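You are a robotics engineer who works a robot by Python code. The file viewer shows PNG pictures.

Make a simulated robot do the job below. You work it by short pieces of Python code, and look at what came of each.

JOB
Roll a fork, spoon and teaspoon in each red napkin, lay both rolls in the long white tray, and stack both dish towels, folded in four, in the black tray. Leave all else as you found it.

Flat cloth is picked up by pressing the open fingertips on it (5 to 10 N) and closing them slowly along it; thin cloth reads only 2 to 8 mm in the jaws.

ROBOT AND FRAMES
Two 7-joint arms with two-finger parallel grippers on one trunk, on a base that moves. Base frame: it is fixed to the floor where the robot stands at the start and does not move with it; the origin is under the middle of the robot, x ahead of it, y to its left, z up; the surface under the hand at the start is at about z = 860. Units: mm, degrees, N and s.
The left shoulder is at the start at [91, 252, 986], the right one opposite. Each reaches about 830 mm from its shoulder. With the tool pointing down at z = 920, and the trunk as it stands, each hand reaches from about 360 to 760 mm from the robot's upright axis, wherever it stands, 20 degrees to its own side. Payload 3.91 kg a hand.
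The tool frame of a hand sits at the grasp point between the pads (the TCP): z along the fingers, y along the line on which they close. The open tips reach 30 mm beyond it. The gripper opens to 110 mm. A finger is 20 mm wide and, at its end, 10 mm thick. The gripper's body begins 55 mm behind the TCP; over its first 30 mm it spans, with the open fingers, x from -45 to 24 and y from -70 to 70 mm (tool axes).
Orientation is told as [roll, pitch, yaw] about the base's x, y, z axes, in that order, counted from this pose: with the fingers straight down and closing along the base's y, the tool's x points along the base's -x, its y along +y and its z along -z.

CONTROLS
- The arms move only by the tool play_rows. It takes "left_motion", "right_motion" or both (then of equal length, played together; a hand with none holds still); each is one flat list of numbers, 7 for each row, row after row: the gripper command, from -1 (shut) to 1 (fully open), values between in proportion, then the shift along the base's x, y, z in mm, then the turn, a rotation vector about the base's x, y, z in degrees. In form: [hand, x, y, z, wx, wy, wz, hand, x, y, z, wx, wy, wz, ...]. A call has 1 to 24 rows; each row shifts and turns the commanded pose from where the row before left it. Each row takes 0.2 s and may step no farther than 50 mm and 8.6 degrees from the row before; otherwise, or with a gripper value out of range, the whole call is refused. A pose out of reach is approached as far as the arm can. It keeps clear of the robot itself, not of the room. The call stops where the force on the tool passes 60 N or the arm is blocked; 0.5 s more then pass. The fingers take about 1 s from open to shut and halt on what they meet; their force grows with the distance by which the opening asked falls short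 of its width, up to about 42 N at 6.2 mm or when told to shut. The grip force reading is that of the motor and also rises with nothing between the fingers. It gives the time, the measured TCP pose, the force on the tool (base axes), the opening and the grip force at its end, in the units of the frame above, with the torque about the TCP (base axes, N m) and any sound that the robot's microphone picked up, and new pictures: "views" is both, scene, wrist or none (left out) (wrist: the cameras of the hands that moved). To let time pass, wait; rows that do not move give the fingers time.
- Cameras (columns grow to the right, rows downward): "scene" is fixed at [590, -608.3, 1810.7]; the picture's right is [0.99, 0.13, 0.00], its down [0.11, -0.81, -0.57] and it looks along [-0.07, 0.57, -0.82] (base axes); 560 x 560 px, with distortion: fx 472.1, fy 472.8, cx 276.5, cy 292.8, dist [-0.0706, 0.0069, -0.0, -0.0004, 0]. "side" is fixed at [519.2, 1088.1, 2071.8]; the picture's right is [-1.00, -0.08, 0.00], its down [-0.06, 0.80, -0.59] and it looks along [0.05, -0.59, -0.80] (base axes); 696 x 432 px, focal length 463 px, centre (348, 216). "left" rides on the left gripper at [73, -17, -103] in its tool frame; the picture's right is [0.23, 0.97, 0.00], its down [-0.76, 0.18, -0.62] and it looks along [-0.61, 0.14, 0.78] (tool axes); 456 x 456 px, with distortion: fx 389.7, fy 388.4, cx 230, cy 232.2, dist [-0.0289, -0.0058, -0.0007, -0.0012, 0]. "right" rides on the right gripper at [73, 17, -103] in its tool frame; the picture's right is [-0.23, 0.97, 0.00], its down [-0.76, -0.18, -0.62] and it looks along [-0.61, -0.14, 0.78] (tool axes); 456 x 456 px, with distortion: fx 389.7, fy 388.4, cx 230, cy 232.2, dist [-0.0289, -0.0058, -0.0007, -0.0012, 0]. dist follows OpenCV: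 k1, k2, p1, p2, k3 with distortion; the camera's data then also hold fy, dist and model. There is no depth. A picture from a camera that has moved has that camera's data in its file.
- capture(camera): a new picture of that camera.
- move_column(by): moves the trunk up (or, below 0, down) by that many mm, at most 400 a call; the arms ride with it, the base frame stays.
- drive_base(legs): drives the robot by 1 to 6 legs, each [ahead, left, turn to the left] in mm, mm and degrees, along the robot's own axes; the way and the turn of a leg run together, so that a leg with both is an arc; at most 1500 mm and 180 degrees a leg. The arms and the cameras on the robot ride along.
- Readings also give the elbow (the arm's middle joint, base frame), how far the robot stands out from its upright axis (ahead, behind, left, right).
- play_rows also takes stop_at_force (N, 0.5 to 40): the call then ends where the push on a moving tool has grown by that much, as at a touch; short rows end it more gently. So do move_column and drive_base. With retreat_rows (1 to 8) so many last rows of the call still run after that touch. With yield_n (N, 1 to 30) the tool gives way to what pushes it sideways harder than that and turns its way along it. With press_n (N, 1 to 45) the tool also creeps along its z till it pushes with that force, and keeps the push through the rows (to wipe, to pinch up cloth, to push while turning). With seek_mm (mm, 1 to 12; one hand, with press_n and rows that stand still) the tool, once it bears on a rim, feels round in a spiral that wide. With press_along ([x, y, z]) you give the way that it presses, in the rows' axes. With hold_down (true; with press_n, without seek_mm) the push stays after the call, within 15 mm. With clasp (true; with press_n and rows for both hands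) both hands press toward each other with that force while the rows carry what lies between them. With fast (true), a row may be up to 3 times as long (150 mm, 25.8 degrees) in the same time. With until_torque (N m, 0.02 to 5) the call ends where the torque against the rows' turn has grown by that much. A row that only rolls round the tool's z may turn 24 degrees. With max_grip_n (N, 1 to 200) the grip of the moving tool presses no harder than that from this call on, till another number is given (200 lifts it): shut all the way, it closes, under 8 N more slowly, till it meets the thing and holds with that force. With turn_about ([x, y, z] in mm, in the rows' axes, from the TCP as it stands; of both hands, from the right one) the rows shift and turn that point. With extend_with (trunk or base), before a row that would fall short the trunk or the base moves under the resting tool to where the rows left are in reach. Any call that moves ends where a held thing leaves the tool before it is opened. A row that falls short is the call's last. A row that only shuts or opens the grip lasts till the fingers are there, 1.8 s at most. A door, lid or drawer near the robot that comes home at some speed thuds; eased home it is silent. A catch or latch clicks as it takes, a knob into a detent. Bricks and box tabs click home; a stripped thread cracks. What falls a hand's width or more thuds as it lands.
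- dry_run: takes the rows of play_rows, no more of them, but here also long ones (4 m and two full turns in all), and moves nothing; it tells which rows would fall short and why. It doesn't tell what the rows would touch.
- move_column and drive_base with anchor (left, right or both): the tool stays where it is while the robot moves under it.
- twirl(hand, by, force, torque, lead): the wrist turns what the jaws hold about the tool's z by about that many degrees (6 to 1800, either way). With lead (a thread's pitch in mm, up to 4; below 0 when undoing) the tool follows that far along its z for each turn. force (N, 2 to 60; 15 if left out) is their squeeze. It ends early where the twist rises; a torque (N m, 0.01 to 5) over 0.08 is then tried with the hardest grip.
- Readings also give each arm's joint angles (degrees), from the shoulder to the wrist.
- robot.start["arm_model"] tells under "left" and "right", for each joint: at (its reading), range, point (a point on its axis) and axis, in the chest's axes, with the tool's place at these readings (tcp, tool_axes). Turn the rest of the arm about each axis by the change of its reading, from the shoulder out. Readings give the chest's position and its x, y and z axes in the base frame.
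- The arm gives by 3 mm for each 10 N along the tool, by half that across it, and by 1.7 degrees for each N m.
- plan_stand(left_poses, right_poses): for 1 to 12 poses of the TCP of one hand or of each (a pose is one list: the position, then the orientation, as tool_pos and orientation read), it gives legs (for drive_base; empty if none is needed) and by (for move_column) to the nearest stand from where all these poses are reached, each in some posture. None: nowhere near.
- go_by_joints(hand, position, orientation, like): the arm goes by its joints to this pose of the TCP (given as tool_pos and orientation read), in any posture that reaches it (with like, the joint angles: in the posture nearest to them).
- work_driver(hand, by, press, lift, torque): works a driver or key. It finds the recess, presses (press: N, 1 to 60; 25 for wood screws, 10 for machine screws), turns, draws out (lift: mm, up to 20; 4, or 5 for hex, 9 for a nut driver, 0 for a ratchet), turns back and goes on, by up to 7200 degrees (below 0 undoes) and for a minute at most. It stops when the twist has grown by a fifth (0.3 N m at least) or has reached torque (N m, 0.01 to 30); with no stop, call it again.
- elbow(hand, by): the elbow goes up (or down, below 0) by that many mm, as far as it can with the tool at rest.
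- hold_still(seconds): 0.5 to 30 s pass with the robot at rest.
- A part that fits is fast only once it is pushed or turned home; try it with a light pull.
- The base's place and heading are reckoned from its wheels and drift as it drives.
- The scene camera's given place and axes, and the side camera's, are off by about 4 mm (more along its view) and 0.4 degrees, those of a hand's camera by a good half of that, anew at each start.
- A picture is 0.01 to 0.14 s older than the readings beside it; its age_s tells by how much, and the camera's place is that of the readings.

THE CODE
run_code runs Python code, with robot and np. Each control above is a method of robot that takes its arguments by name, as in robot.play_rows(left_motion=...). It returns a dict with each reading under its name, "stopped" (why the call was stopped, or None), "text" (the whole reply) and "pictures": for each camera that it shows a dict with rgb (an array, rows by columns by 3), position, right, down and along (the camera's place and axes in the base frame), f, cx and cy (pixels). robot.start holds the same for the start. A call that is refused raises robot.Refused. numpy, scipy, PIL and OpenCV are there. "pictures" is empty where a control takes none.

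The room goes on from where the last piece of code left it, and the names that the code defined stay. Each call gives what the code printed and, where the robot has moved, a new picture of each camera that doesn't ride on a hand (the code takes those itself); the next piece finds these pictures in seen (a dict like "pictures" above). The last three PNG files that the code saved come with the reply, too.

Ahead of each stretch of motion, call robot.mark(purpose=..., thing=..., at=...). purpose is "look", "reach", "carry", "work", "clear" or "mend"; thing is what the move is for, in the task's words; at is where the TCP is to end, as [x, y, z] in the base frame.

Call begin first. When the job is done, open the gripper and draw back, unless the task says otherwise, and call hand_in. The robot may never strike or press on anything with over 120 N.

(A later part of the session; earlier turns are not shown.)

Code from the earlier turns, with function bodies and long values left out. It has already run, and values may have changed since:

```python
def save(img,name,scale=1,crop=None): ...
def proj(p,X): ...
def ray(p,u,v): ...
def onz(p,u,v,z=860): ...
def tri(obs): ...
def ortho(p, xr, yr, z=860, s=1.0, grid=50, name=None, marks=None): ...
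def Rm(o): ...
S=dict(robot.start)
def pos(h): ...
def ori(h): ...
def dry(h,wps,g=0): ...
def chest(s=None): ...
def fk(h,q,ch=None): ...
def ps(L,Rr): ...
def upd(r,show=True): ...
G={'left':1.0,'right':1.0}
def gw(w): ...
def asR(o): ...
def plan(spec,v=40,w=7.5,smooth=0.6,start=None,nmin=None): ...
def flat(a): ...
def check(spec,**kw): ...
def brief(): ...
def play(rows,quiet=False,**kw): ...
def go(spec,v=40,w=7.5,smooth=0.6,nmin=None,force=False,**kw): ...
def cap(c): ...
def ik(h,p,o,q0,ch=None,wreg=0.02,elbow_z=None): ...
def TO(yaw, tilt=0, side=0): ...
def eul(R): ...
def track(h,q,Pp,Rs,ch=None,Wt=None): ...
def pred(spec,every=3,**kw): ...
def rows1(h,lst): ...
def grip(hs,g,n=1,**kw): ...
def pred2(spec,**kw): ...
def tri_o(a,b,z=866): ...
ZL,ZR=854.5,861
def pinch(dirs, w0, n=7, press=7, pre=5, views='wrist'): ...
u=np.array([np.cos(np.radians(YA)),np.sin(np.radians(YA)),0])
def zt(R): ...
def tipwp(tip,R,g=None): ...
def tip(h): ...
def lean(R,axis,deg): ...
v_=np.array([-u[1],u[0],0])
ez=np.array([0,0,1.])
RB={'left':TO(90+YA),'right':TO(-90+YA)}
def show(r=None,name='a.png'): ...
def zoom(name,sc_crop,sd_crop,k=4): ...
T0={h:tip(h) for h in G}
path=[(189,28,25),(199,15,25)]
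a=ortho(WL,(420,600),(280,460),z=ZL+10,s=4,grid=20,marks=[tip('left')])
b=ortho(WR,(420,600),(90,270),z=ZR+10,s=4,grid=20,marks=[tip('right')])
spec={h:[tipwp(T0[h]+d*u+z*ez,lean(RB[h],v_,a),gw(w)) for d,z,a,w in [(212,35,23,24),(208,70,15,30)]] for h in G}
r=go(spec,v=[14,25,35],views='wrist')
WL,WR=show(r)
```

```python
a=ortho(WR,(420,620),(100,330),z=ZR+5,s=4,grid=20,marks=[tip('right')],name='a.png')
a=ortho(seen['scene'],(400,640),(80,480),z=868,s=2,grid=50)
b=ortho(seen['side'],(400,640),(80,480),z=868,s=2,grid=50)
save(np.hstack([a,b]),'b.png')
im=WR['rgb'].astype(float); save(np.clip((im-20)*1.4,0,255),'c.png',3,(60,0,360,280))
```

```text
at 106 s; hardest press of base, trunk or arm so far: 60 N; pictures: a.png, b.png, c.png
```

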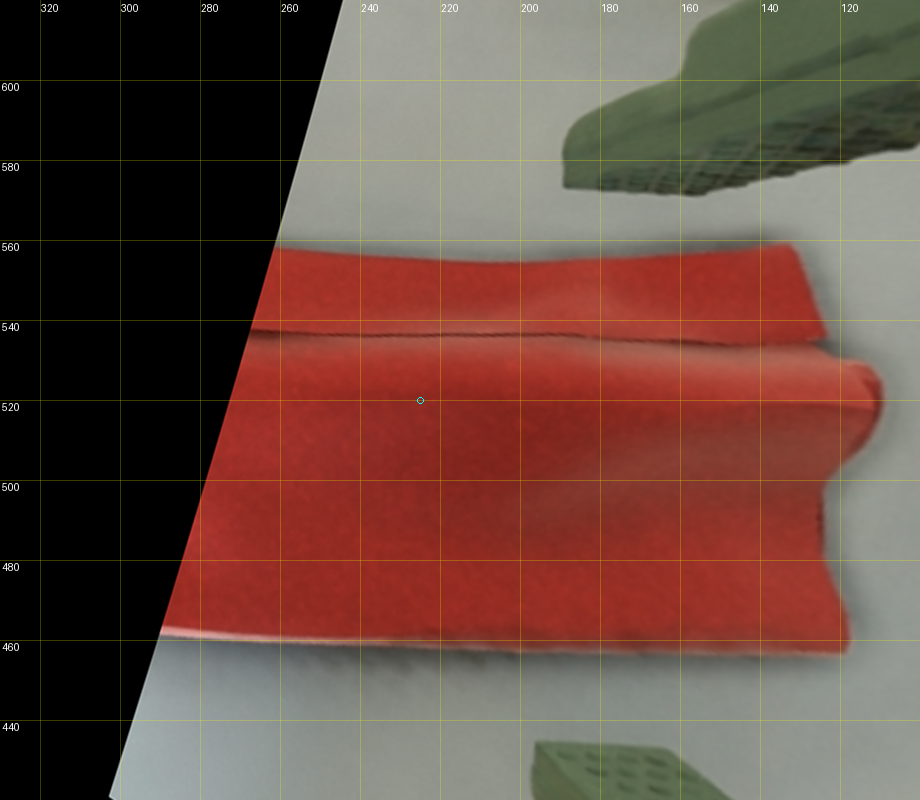

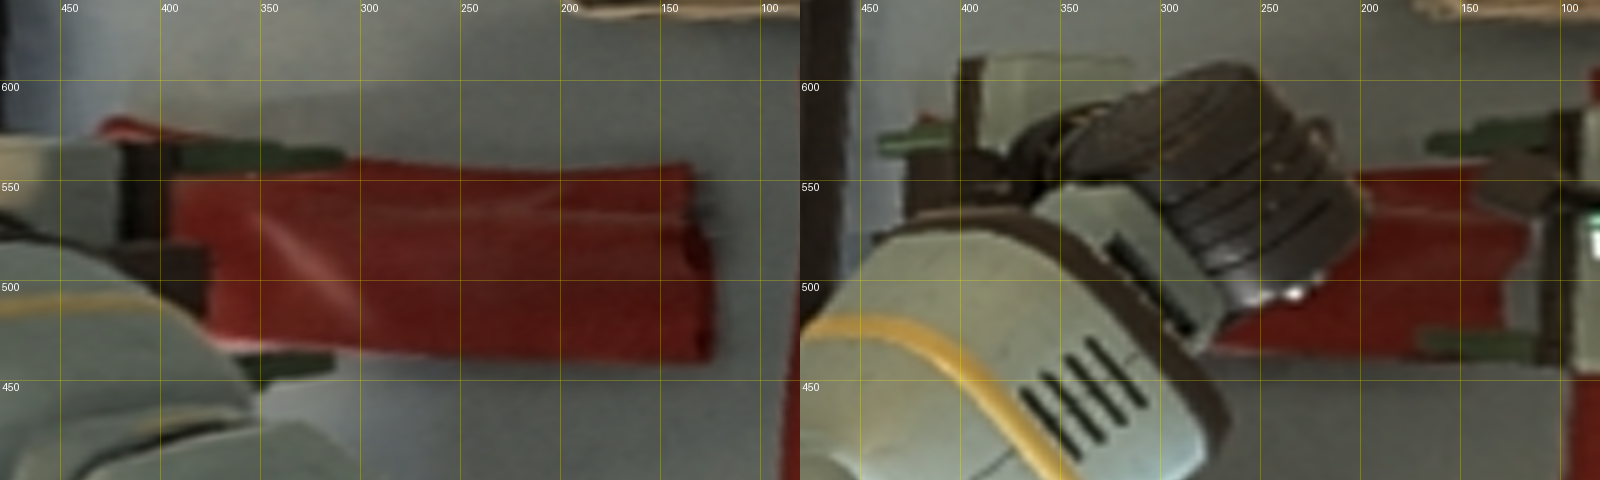

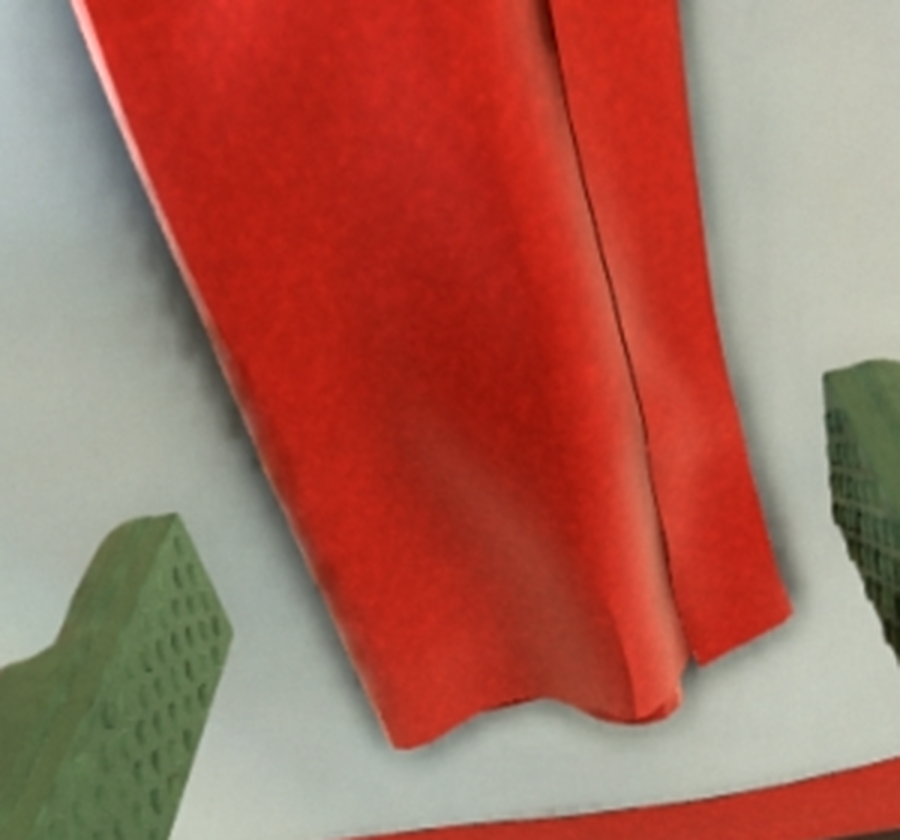

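```python
robot.mark(purpose='reach',thing='left napkin roll',at=[506,268,896])
spec={'right':[([499,268,935],TO(-92.5),gw(86)),([499,268,896],None)]}
r=go(spec,v=[30,15],views='wrist',quiet=True); W0=r['pictures']['right']
rows=[[gw(w),dx,0,0,0,0,0] for w,dx in [(76,2),(66,2),(56,2),(46,1),(36,0),(26,0),(16,0),(0,0),(0,0)]]
r=play({'right':np.array(rows,float)},max_grip_n=16,views='wrist')
save(np.hstack([W0['rgb'],r['pictures']['right']['rgb']]),'a.png',1.6)
zoom('b.png',(190,150,360,300),(310,170,450,300));
```

```text
{'left_mean force': [-0.09, 0.0, -0.05], 'right_mean force': [0.14, -0.14, 0.61]}
t=112.8 stop=None
 left: p[545.6, 490.2, 999.9] o[0.0, 0.2, 86.2] F[0.0, 0.1, 0.0] w=33.0 gf=0.1 q[125.4, 45.0, -101.0, 95.2, -82.3, 86.1, -44.2] el[323.9, 705.0, 1206.1]
 right: p[506.1, 267.7, 897.0] o[0.2, 0.0, -92.6] F[0.3, -0.2, 0.2] w=7.0 gf=18.3 q[115.1, 5.0, -104.3, 81.2, -87.1, 76.0, -12.0] el[401.0, -14.1, 1159.9]
at 113 s; hardest press of base, trunk or arm so far: 60 N; pictures: scene, side, a.png, b.png
```

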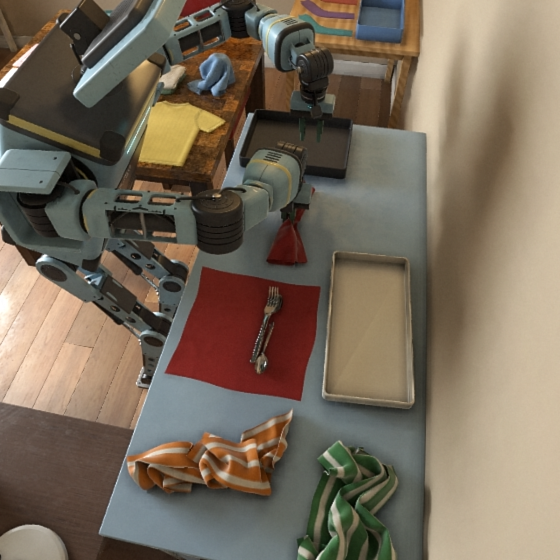

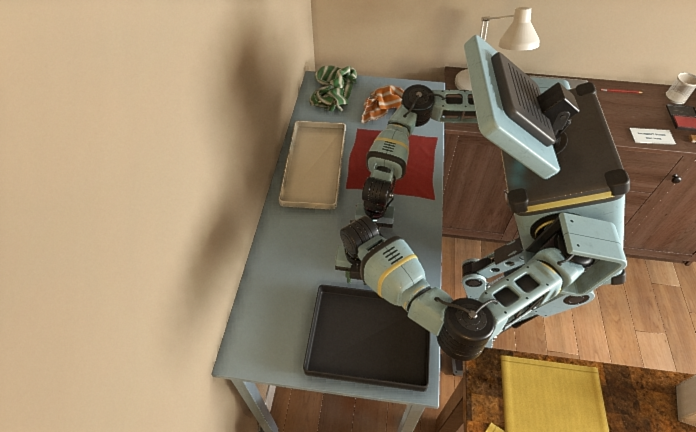

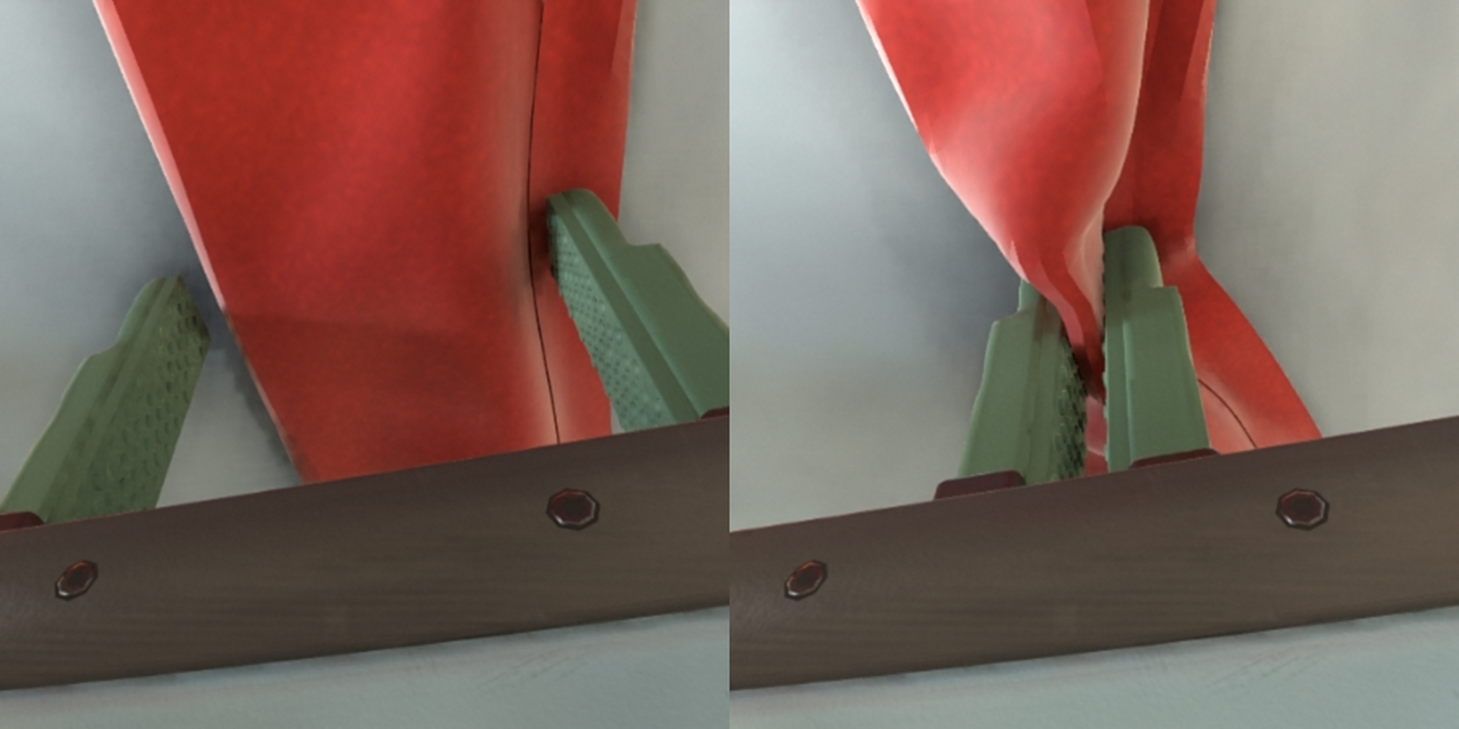

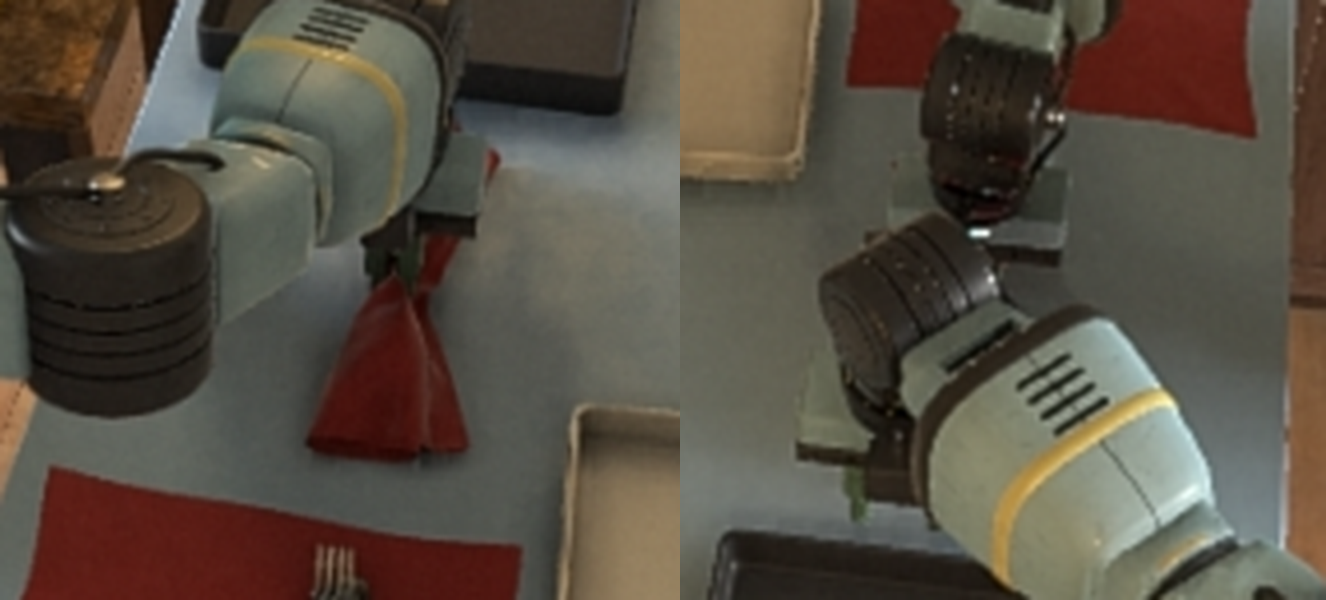

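```python
robot.mark(purpose='carry',thing='left napkin roll',at=[778,-15,900])
r=play(rows1('right',[[-1,0,0,5],[-1,1,0,10],[-1,2,-1,15],[-1,3,-2,15],[-1,3,-3,15],[-1,0,0,0],[-1,0,0,0]]),views='wrist')
WR=r['pictures']['right']; WL=cap('left')
save(np.hstack([WL['rgb'],WR['rgb']]),'a.png',1.6)
zoom('b.png',(190,130,360,290),(310,170,450,300));
```

```text
{'left_mean force': [-0.12, -0.02, -0.09], 'right_mean force': [0.03, -0.06, -0.95]}
t=114.7 stop=None
 left: p[545.7, 490.1, 999.8] o[0.0, 0.2, 86.2] F[-0.1, 0.0, -0.2] w=33.0 gf=0.2 q[125.4, 45.0, -101.0, 95.2, -82.3, 86.1, -44.2] el[323.9, 705.0, 1206.1]
 right: p[515.6, 261.3, 956.3] o[0.1, 0.0, -92.6] F[0.2, 0.0, -1.2] w=7.0 gf=18.5 q[119.9, 6.4, -100.5, 81.3, -83.0, 81.2, -13.9] el[400.0, -21.9, 1190.0]
at 116 s; hardest press of base, trunk or arm so far: 60 N; pictures: scene, side, a.png, b.png
```

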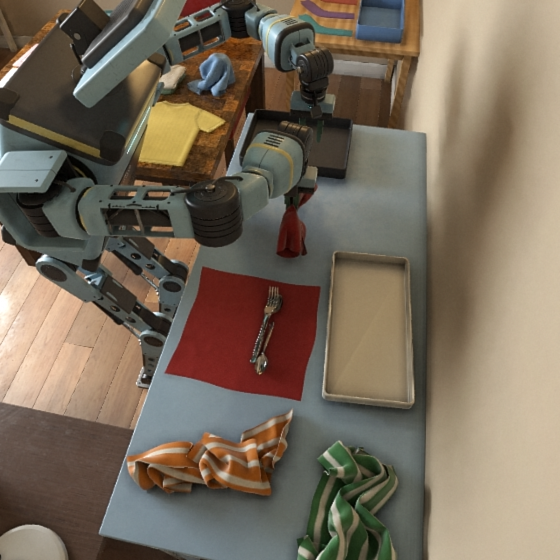

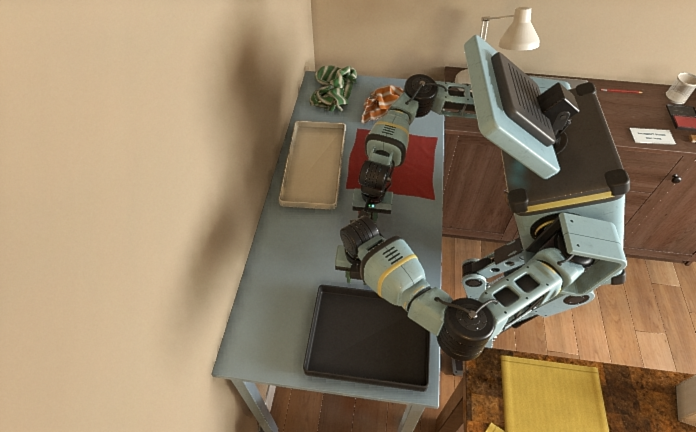

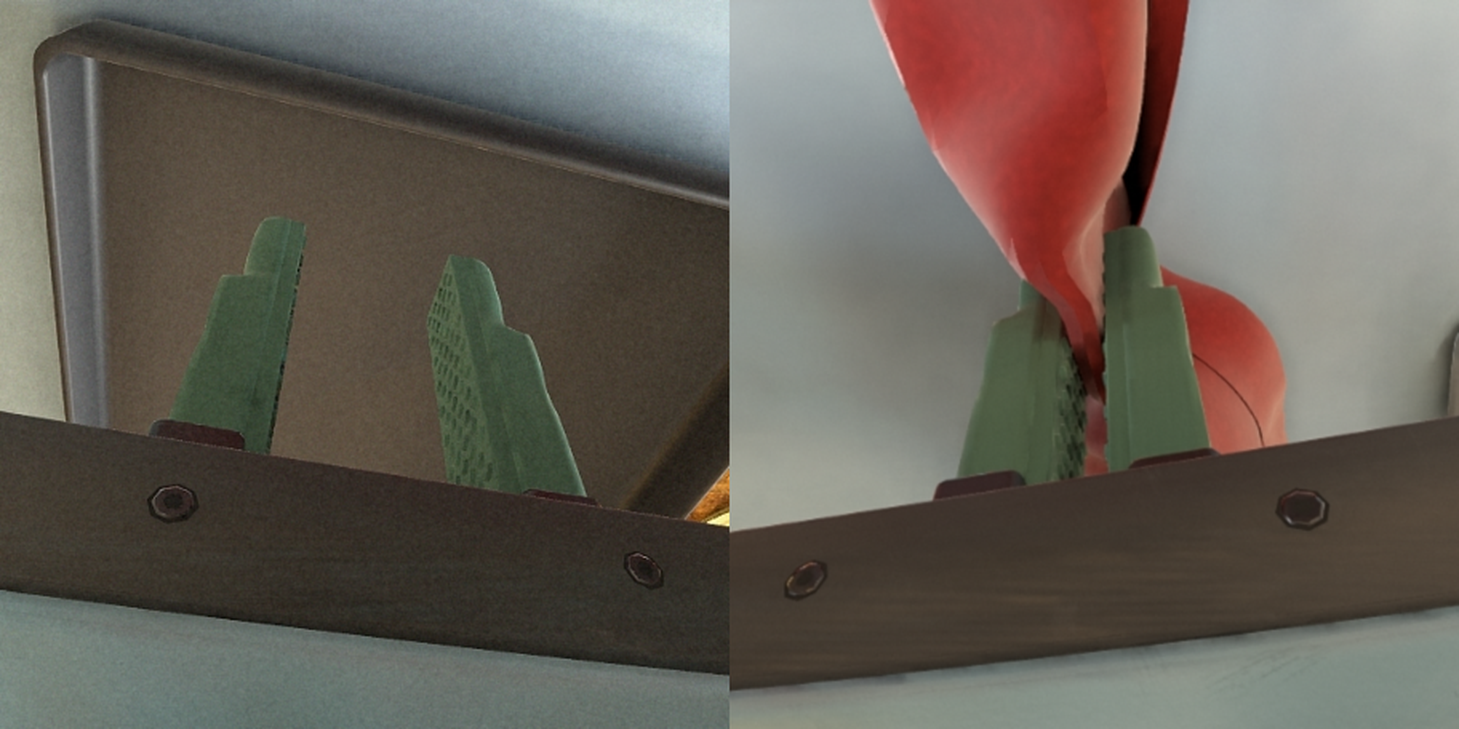

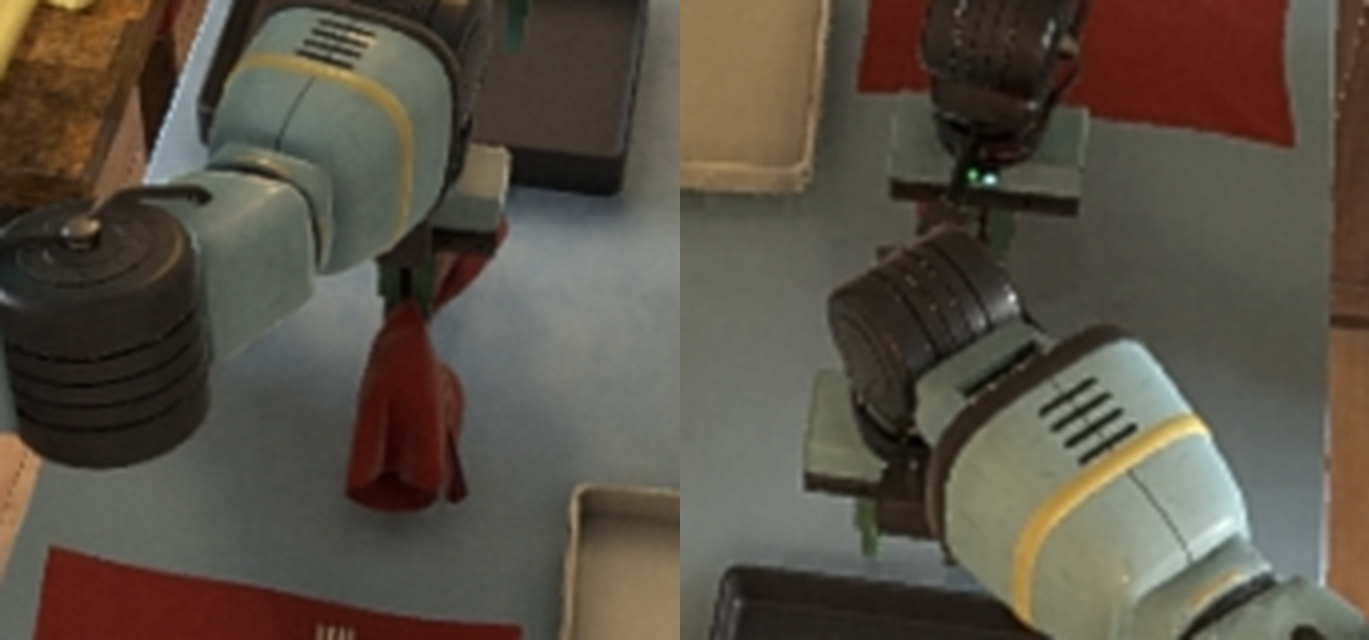

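```python
sc=seen['scene']; im=sc['rgb'].astype(float); save(np.clip((im/255)**0.7*290,0,255),'a.png',11,(255,180,335,270))
for uv in [(288,254),(277,254),(305,254),(298,250)]:
    print(uv,[onz(sc,*uv,z).round(0) for z in (865,885,905)])
print(proj(sc,tip('right')))
```

```text
(288, 254) [array([517., 172., 865.]), array([519., 156., 885.]), array([520., 139., 905.])]
(277, 254) [array([489., 169., 865.]), array([491., 152., 885.]), array([493., 136., 905.])]
(305, 254) [array([561., 178., 865.]), array([562., 162., 885.]), array([562., 145., 905.])]
(298, 250) [array([542., 189., 865.]), array([543., 172., 885.]), array([544., 155., 905.])]
[291.831776  212.6778418]
at 116 s; hardest press of base, trunk or arm so far: 60 N; pictures: a.png
```

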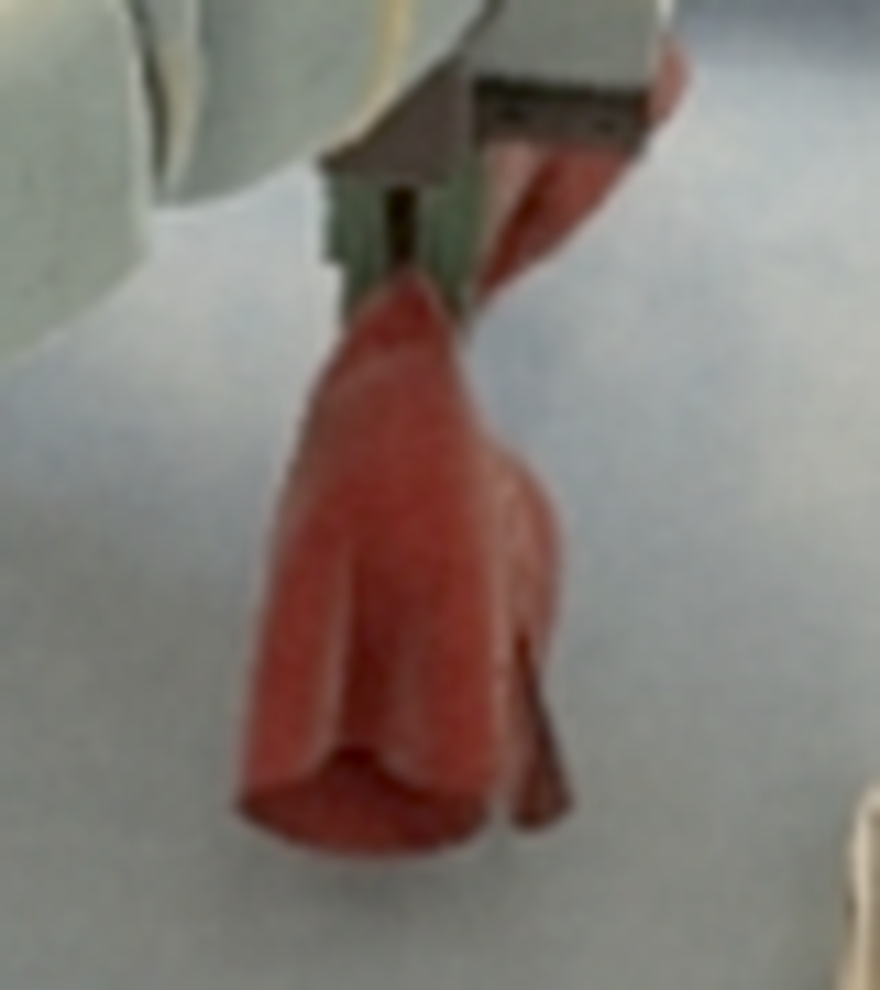

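```python
r=go({'right':[([530,235,990],None)]},v=14,quiet=True)
r=upd(robot.drive_base(legs=[[118,-110,0]]),False); brief(); print(S['robot x, y, heading'])
spec={'right':[([700,10,988],TO(-90.5)),([722,-22,965],None)]}
pred2(spec); print(check({'right':spec['right']+[([780,-22,900],None)]}))
r=go(spec,v=20,views='wrist')
WR=r['pictures']['right']
save(WR['rgb'],'a.png',1.6)
a,b=zoom('b.png',(300,220,440,420),(260,100,380,230))
A=ortho(a,(600,880),(-260,240),z=866,s=1.6,grid=50); B=ortho(b,(600,880),(-260,240),z=866,s=1.6,grid=50); save(np.hstack([A,B]),'c.png')
```

```text
t=121.6 stop=None
 left: p[664.5, 380.6, 999.9] o[0.1, 0.2, 85.9] F[-0.1, -0.1, -0.3] w=33.0 gf=0.0 q[125.4, 45.0, -101.0, 95.2, -82.3, 86.1, -44.2] el[444.0, 597.2, 1206.0]
 right: p[647.4, 126.1, 990.0] o[0.1, 0.0, -92.9] F[0.2, 0.0, -1.1] w=7.0 gf=17.6 q[122.6, 9.9, -98.6, 81.5, -80.9, 84.2, -17.3] el[512.9, -149.9, 1206.1]
[125.7, 131.5, -0.6]
right az -20 -6 lamp 326 minelz 1187 margins [ 47.  33.  46.  62.  81.  30. 131.] end [ 120.   24. -101.   74.  -83.   83.  -41.] [ 497. -231. 1187.] maxerr 0.1
every row is in reach
t=124.2 stop=None
 left: p[664.4, 380.7, 1000.1] o[0.0, 0.2, 85.9] F[0.0, 0.1, 0.0] w=33.0 gf=0.1 q[125.4, 45.0, -101.0, 95.2, -82.3, 86.1, -44.2] el[444.0, 597.2, 1206.0]
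 right: p[721.8, -21.7, 965.0] o[0.1, -0.2, -90.8] F[-0.1, 0.2, -0.9] w=6.8 gf=18.3 q[119.1, 24.0, -99.6, 74.1, -83.8, 84.1, -40.6] el[496.9, -231.0, 1183.9]
at 125 s; hardest press of base, trunk or arm so far: 60 N; pictures: scene, side, a.png, b.png, c.png
```

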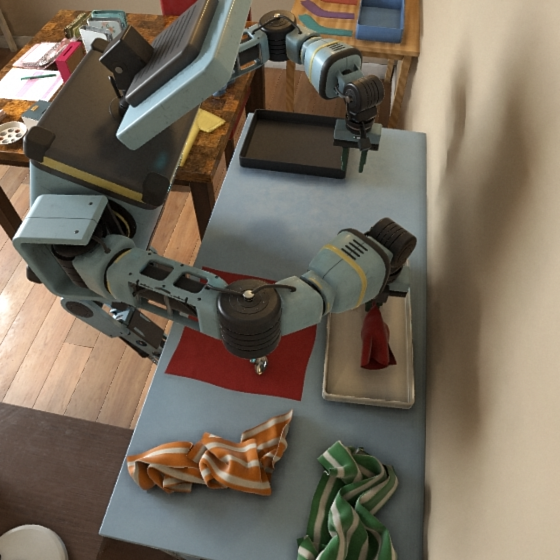

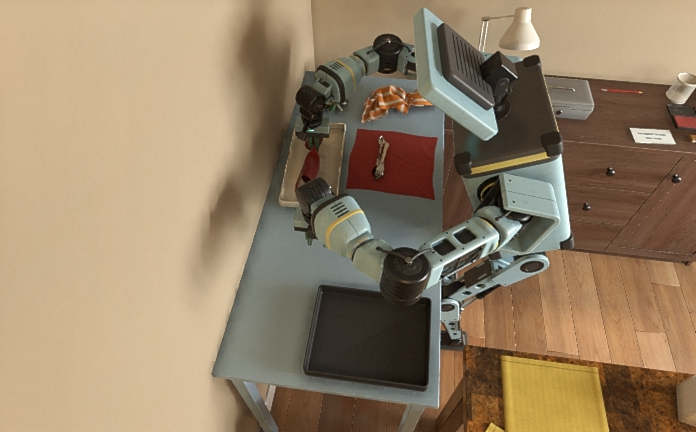

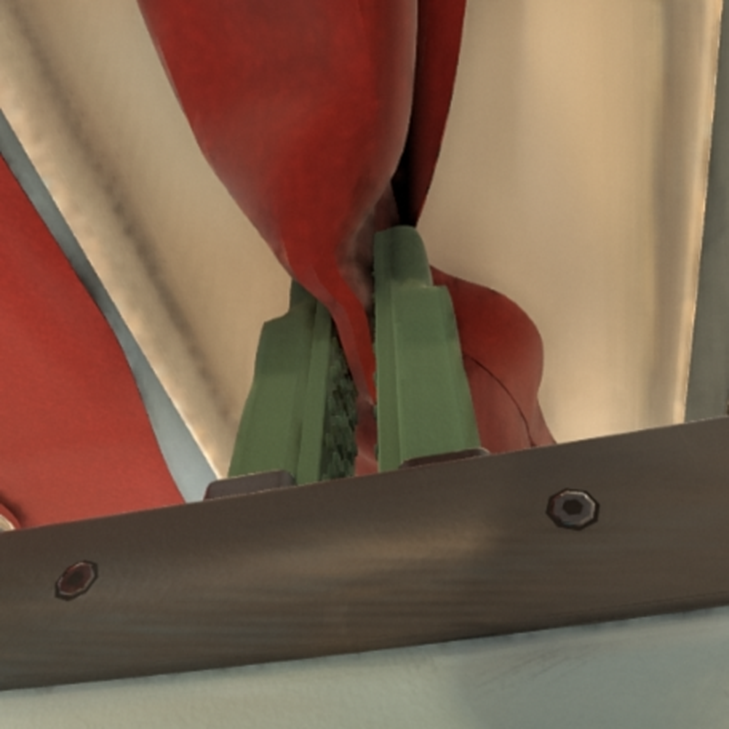

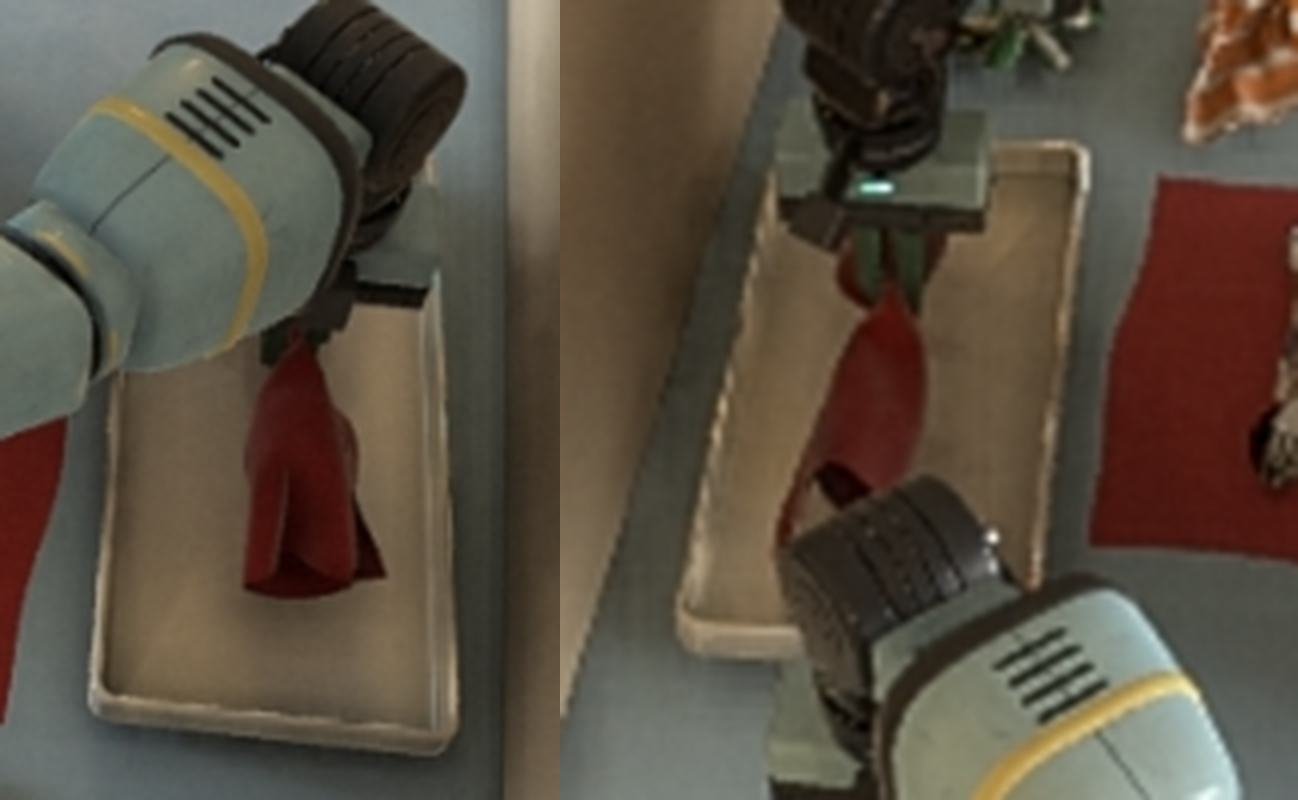

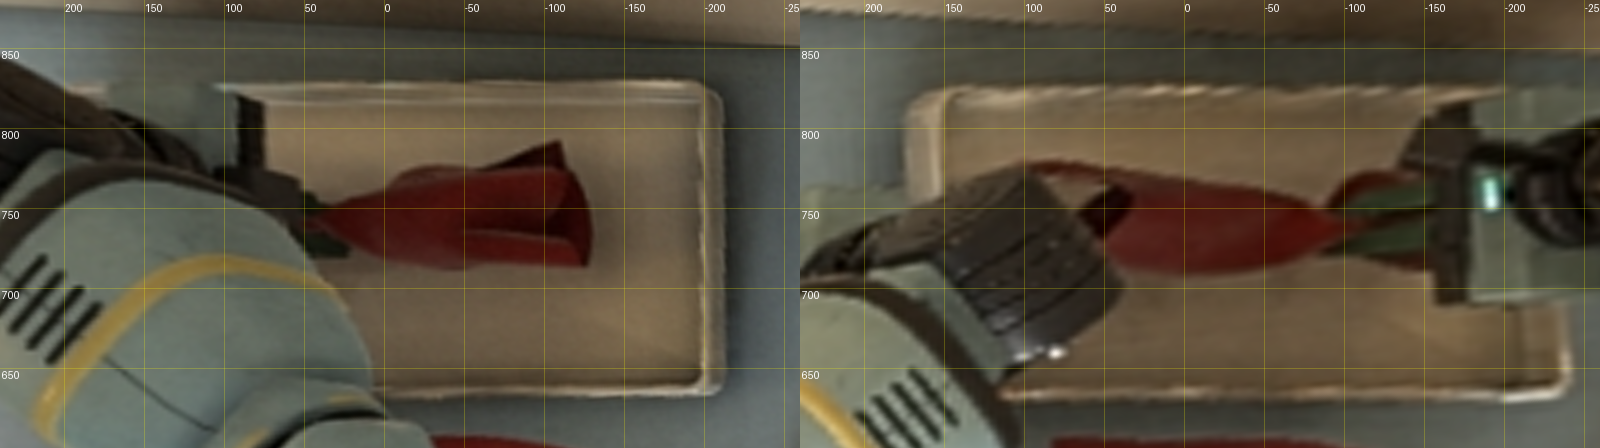

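```python
Rr=TO(-90.5); Y=np.array([0,1.,0])
spec={'right':[([712,-19,932],None),([726,-19,917],None),([760,-19,909],lean(Rr,Y,4)),([780,-19,903],lean(Rr,Y,6))]}
print(check(spec))
r=go(spec,v=[16,10,10,8],views='wrist')
WR=r['pictures']['right']
save(WR['rgb'],'a.png',1.6)
a,b=zoom('b.png',(300,220,440,420),(260,100,380,230))
```

```text
every row is in reach
t=130.0 stop=None
 left: p[664.2, 380.9, 1000.0] o[0.0, 0.2, 85.9] F[-0.1, 0.0, 0.0] w=33.0 gf=0.1 q[125.4, 45.0, -101.0, 95.2, -82.3, 86.1, -44.2] el[444.0, 597.2, 1206.0]
 right: p[779.6, -18.5, 904.2] o[-6.1, 0.0, -90.2] F[-0.8, 0.0, 0.9] w=6.8 gf=17.7 q[110.5, 6.8, -99.0, 35.0, -81.6, 86.9, -62.6] el[516.0, -132.0, 1135.9]
at 130 s; hardest press of base, trunk or arm so far: 60 N; pictures: scene, side, a.png, b.png
```

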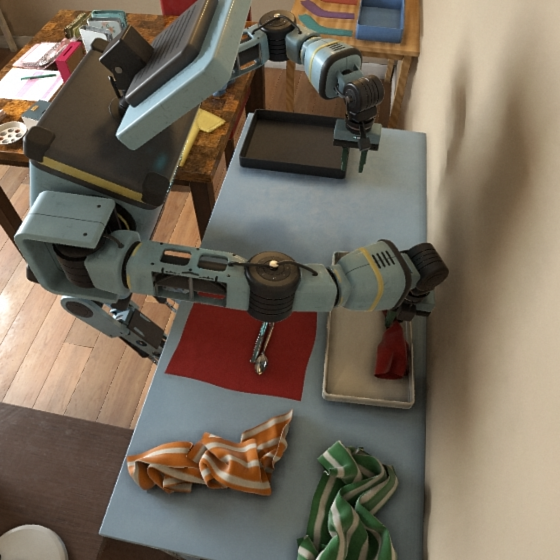

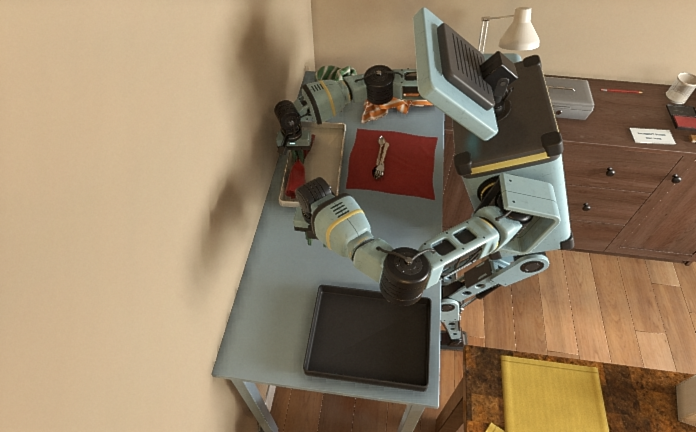

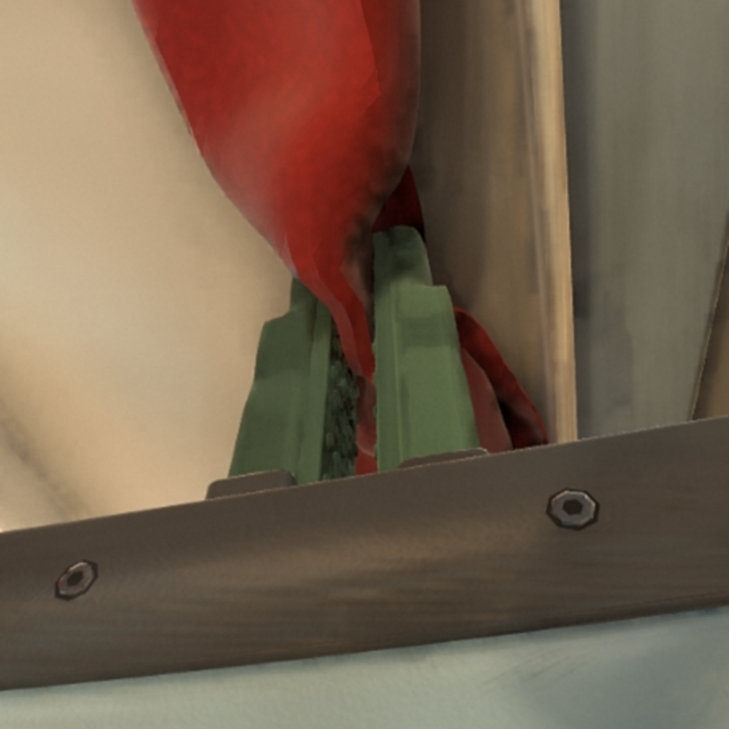

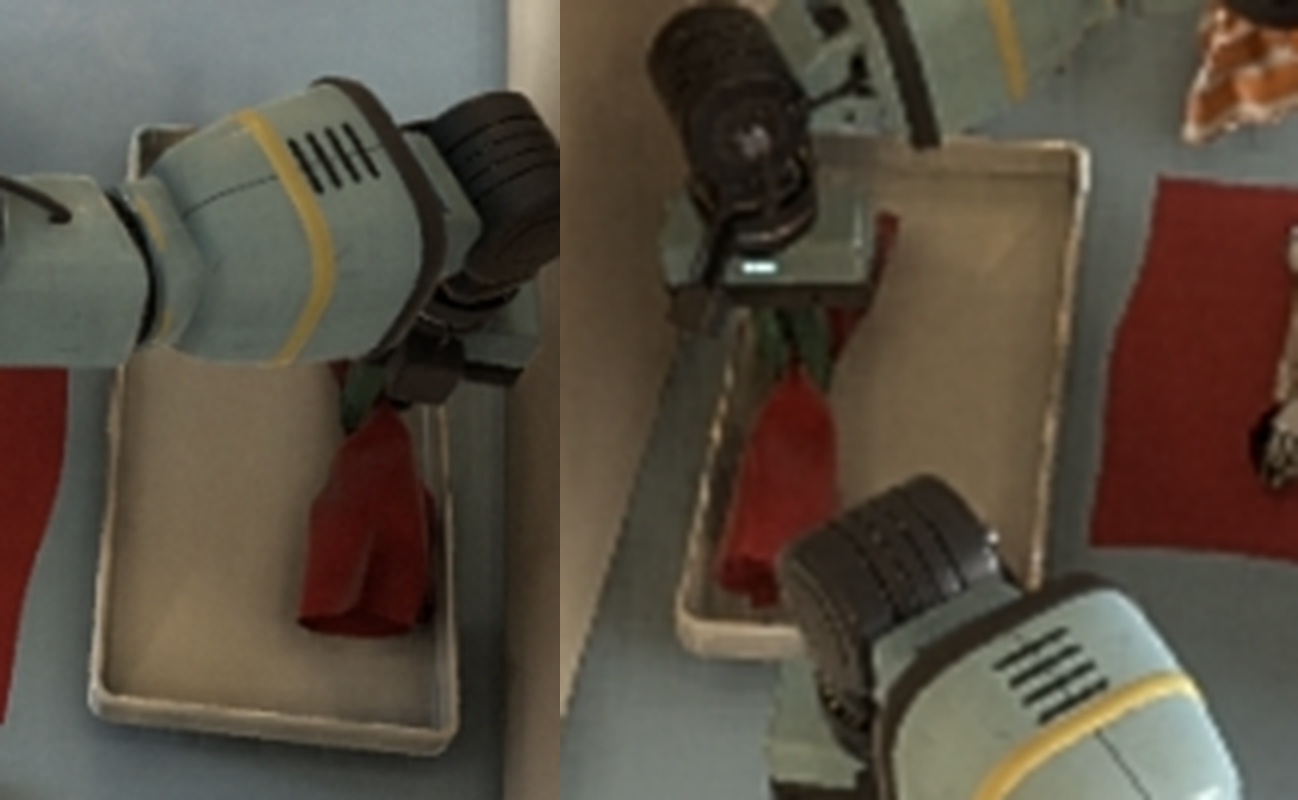

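```python
robot.mark(purpose='clear',thing='left napkin roll',at=[700,-60,985])
r=play(rows1('right',[[gw(16),0,0,0],[gw(26),-1,0,0],[gw(36),-1,0,0]]),max_grip_n=200,quiet=True)
spec={'right':[([777,-19,930],lean(Rr,Y,3)),([772,-19,975],Rr),([690,-70,985],TO(-93.4),gw(34))],
      'left':[(None,),(None,),([690,170,985],TO(86.6),gw(34))]}
r=go(spec,v=[14,25,35],views='wrist')
show(r)
a,b=zoom('b.png',(300,220,440,420),(260,100,380,230))
```

```text
t=134.2 stop=None
 left: p[689.6, 169.6, 985.4] o[0.0, 0.0, 86.4] F[0.1, -0.1, -0.1] w=33.0 gf=0.1 q[121.2, 12.7, -99.0, 74.7, -81.3, 84.7, -31.8] el[519.0, 425.9, 1198.9]
 right: p[689.4, -70.5, 985.2] o[0.2, 0.2, -93.3] F[0.1, -0.1, -0.1] w=35.5 gf=0.0 q[122.0, 34.6, -99.9, 86.2, -83.2, 84.8, -36.6] el[470.1, -287.0, 1198.0]
at 134 s; hardest press of base, trunk or arm so far: 60 N; pictures: scene, side, a.png, b.png
```

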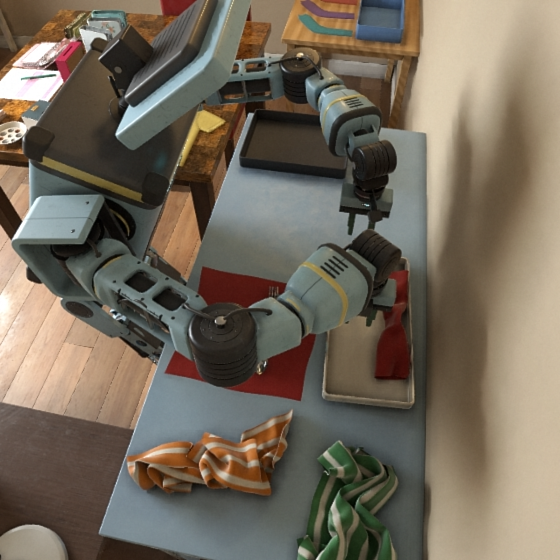

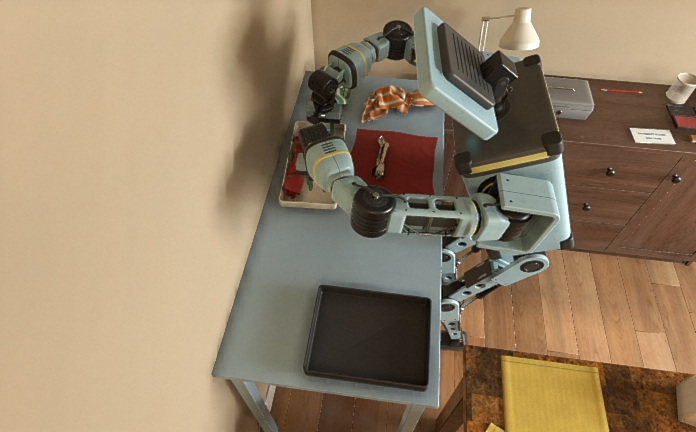

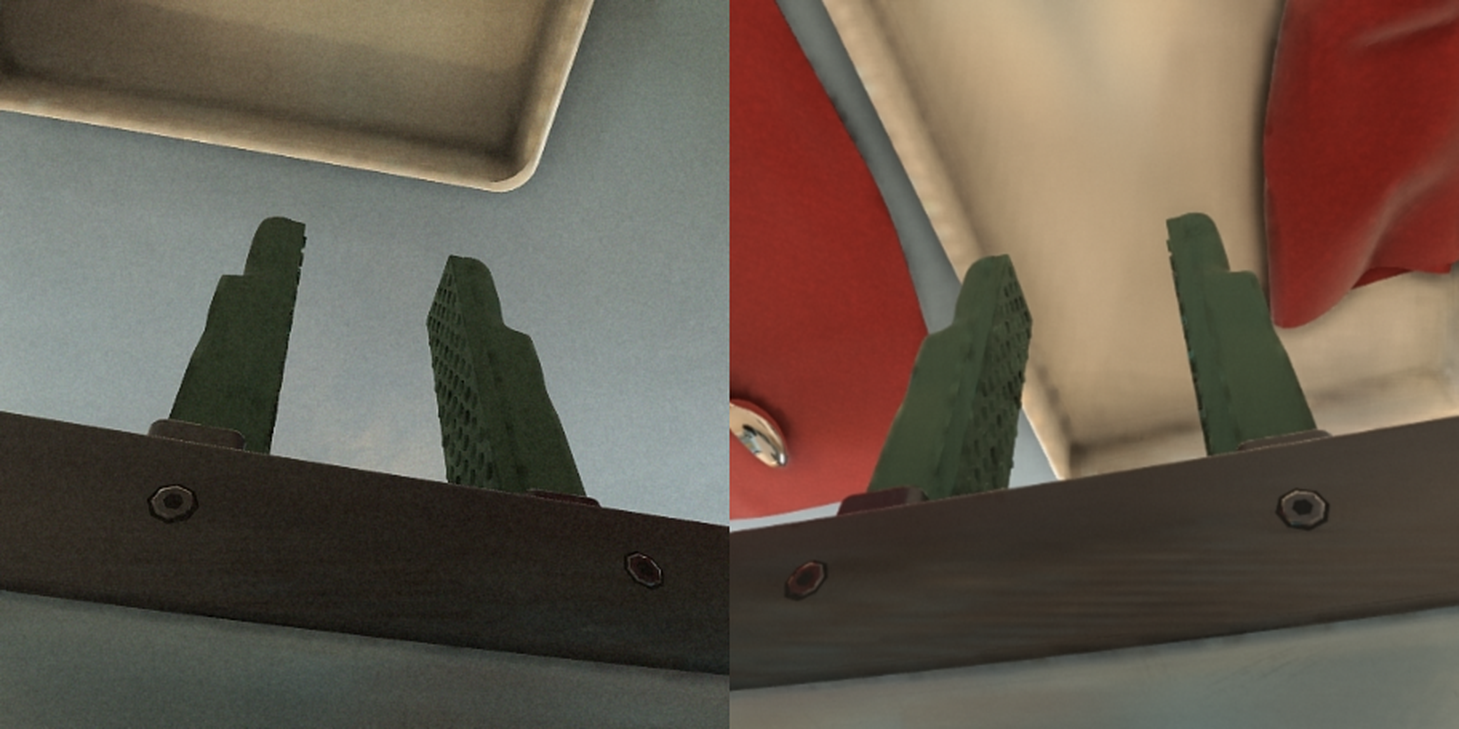

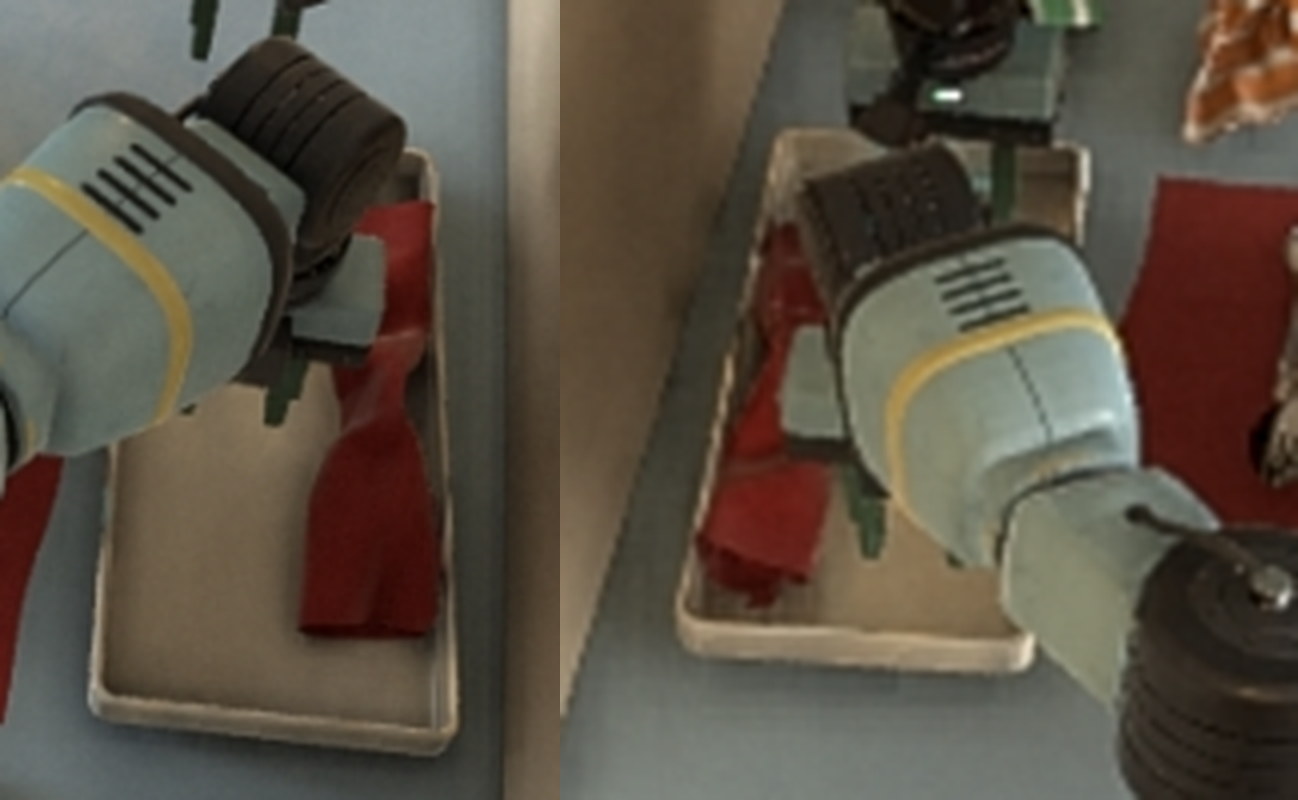

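```python
robot.mark(purpose='reach',thing='right red napkin, far edge',at=[583,45,884])
r=upd(robot.drive_base(legs=[[-118,-96,0]]),False); print(S['robot x, y, heading'],S['stopped'])
YB=-3.6; u=np.array([np.cos(np.radians(YB)),np.sin(np.radians(YB)),0]); v_=np.array([-u[1],u[0],0])
RB={'left':TO(90+YB),'right':TO(-90+YB)}
spec={'left':[([580,44,935],RB['left'],gw(34))],'right':[([565,-171,940],RB['right'],gw(34))]}
pred2(spec)
r=go(spec,v=25,views='wrist')
WL,WR=show(r)
a=ortho(WL,(470,650),(-50,130),z=ZL,s=4,grid=20,marks=[pos('left')])
b=ortho(WR,(470,650),(-260,-80),z=ZR,s=4,grid=20,marks=[pos('right')])
save(np.hstack([a,b]),'b.png')
pred2({'right':[tipwp([470,-165,890],lean(RB['right'],v_,-35)),([315,-155,960],RB['right']),([315,-155,890],None)],'left':[tipwp([490,50,890],lean(RB['left'],v_,-35)),([328,58,960],RB['left']),([328,58,885],None)]})
print(check({'right':[tipwp([470,-165,890],lean(RB['right'],v_,-35)),([315,-155,960],RB['right']),([315,-155,890],None)],'left':[tipwp([490,50,890],lean(RB['left'],v_,-35)),([328,58,960],RB['left']),([328,58,885],None)]}))
```

```text
[13.7, 40.4, -1.2] None
left az 1 7 lamp 713 minelz 1171 margins [ 49.  30.  46.  66.  80.  30. 140.] end [ 116.    7. -101.   68.  -84.   81.  -32.] [ 410.  298. 1171.] maxerr 0.3
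right az -32 -31 lamp 182 minelz 1178 margins [ 48.  58.  45.  55.  78.  30. 135.] end [ 118.   36. -102.   89.  -86.   81.  -35.] [ 350. -388. 1178.] maxerr 0.2
t=137.3 stop=None
 left: p[579.6, 44.0, 934.7] o[0.0, 0.0, 86.5] F[0.0, -0.1, 0.1] w=33.0 gf=0.0 q[116.2, 6.9, -100.8, 68.4, -84.1, 81.0, -31.7] el[410.0, 297.9, 1169.9]
 right: p[564.0, -171.0, 940.0] o[0.1, 0.2, -93.6] F[0.0, 0.2, 0.4] w=35.5 gf=0.0 q[118.0, 36.2, -101.4, 88.8, -86.6, 80.7, -35.3] el[349.0, -389.2, 1176.0]
right az -48 -32 lamp 145 minelz 1151 margins [ 48.  59.  36.   1.  24.  33. 137.] end [ 114.   51. -109.  142. -106.   78.    5.] [ 296. -455. 1151.] maxerr 0.2
left az 1 10 lamp 713 minelz 1157 margins [ 47.  30.  34.  19.  35.  34. 140.] end [ 115.   15. -107.  124.  -99.   75.   17.] [ 405.  345. 1157.] maxerr 0.3
every row is in reach
at 137 s; hardest press of base, trunk or arm so far: 60 N; pictures: scene, side, a.png, b.png
```

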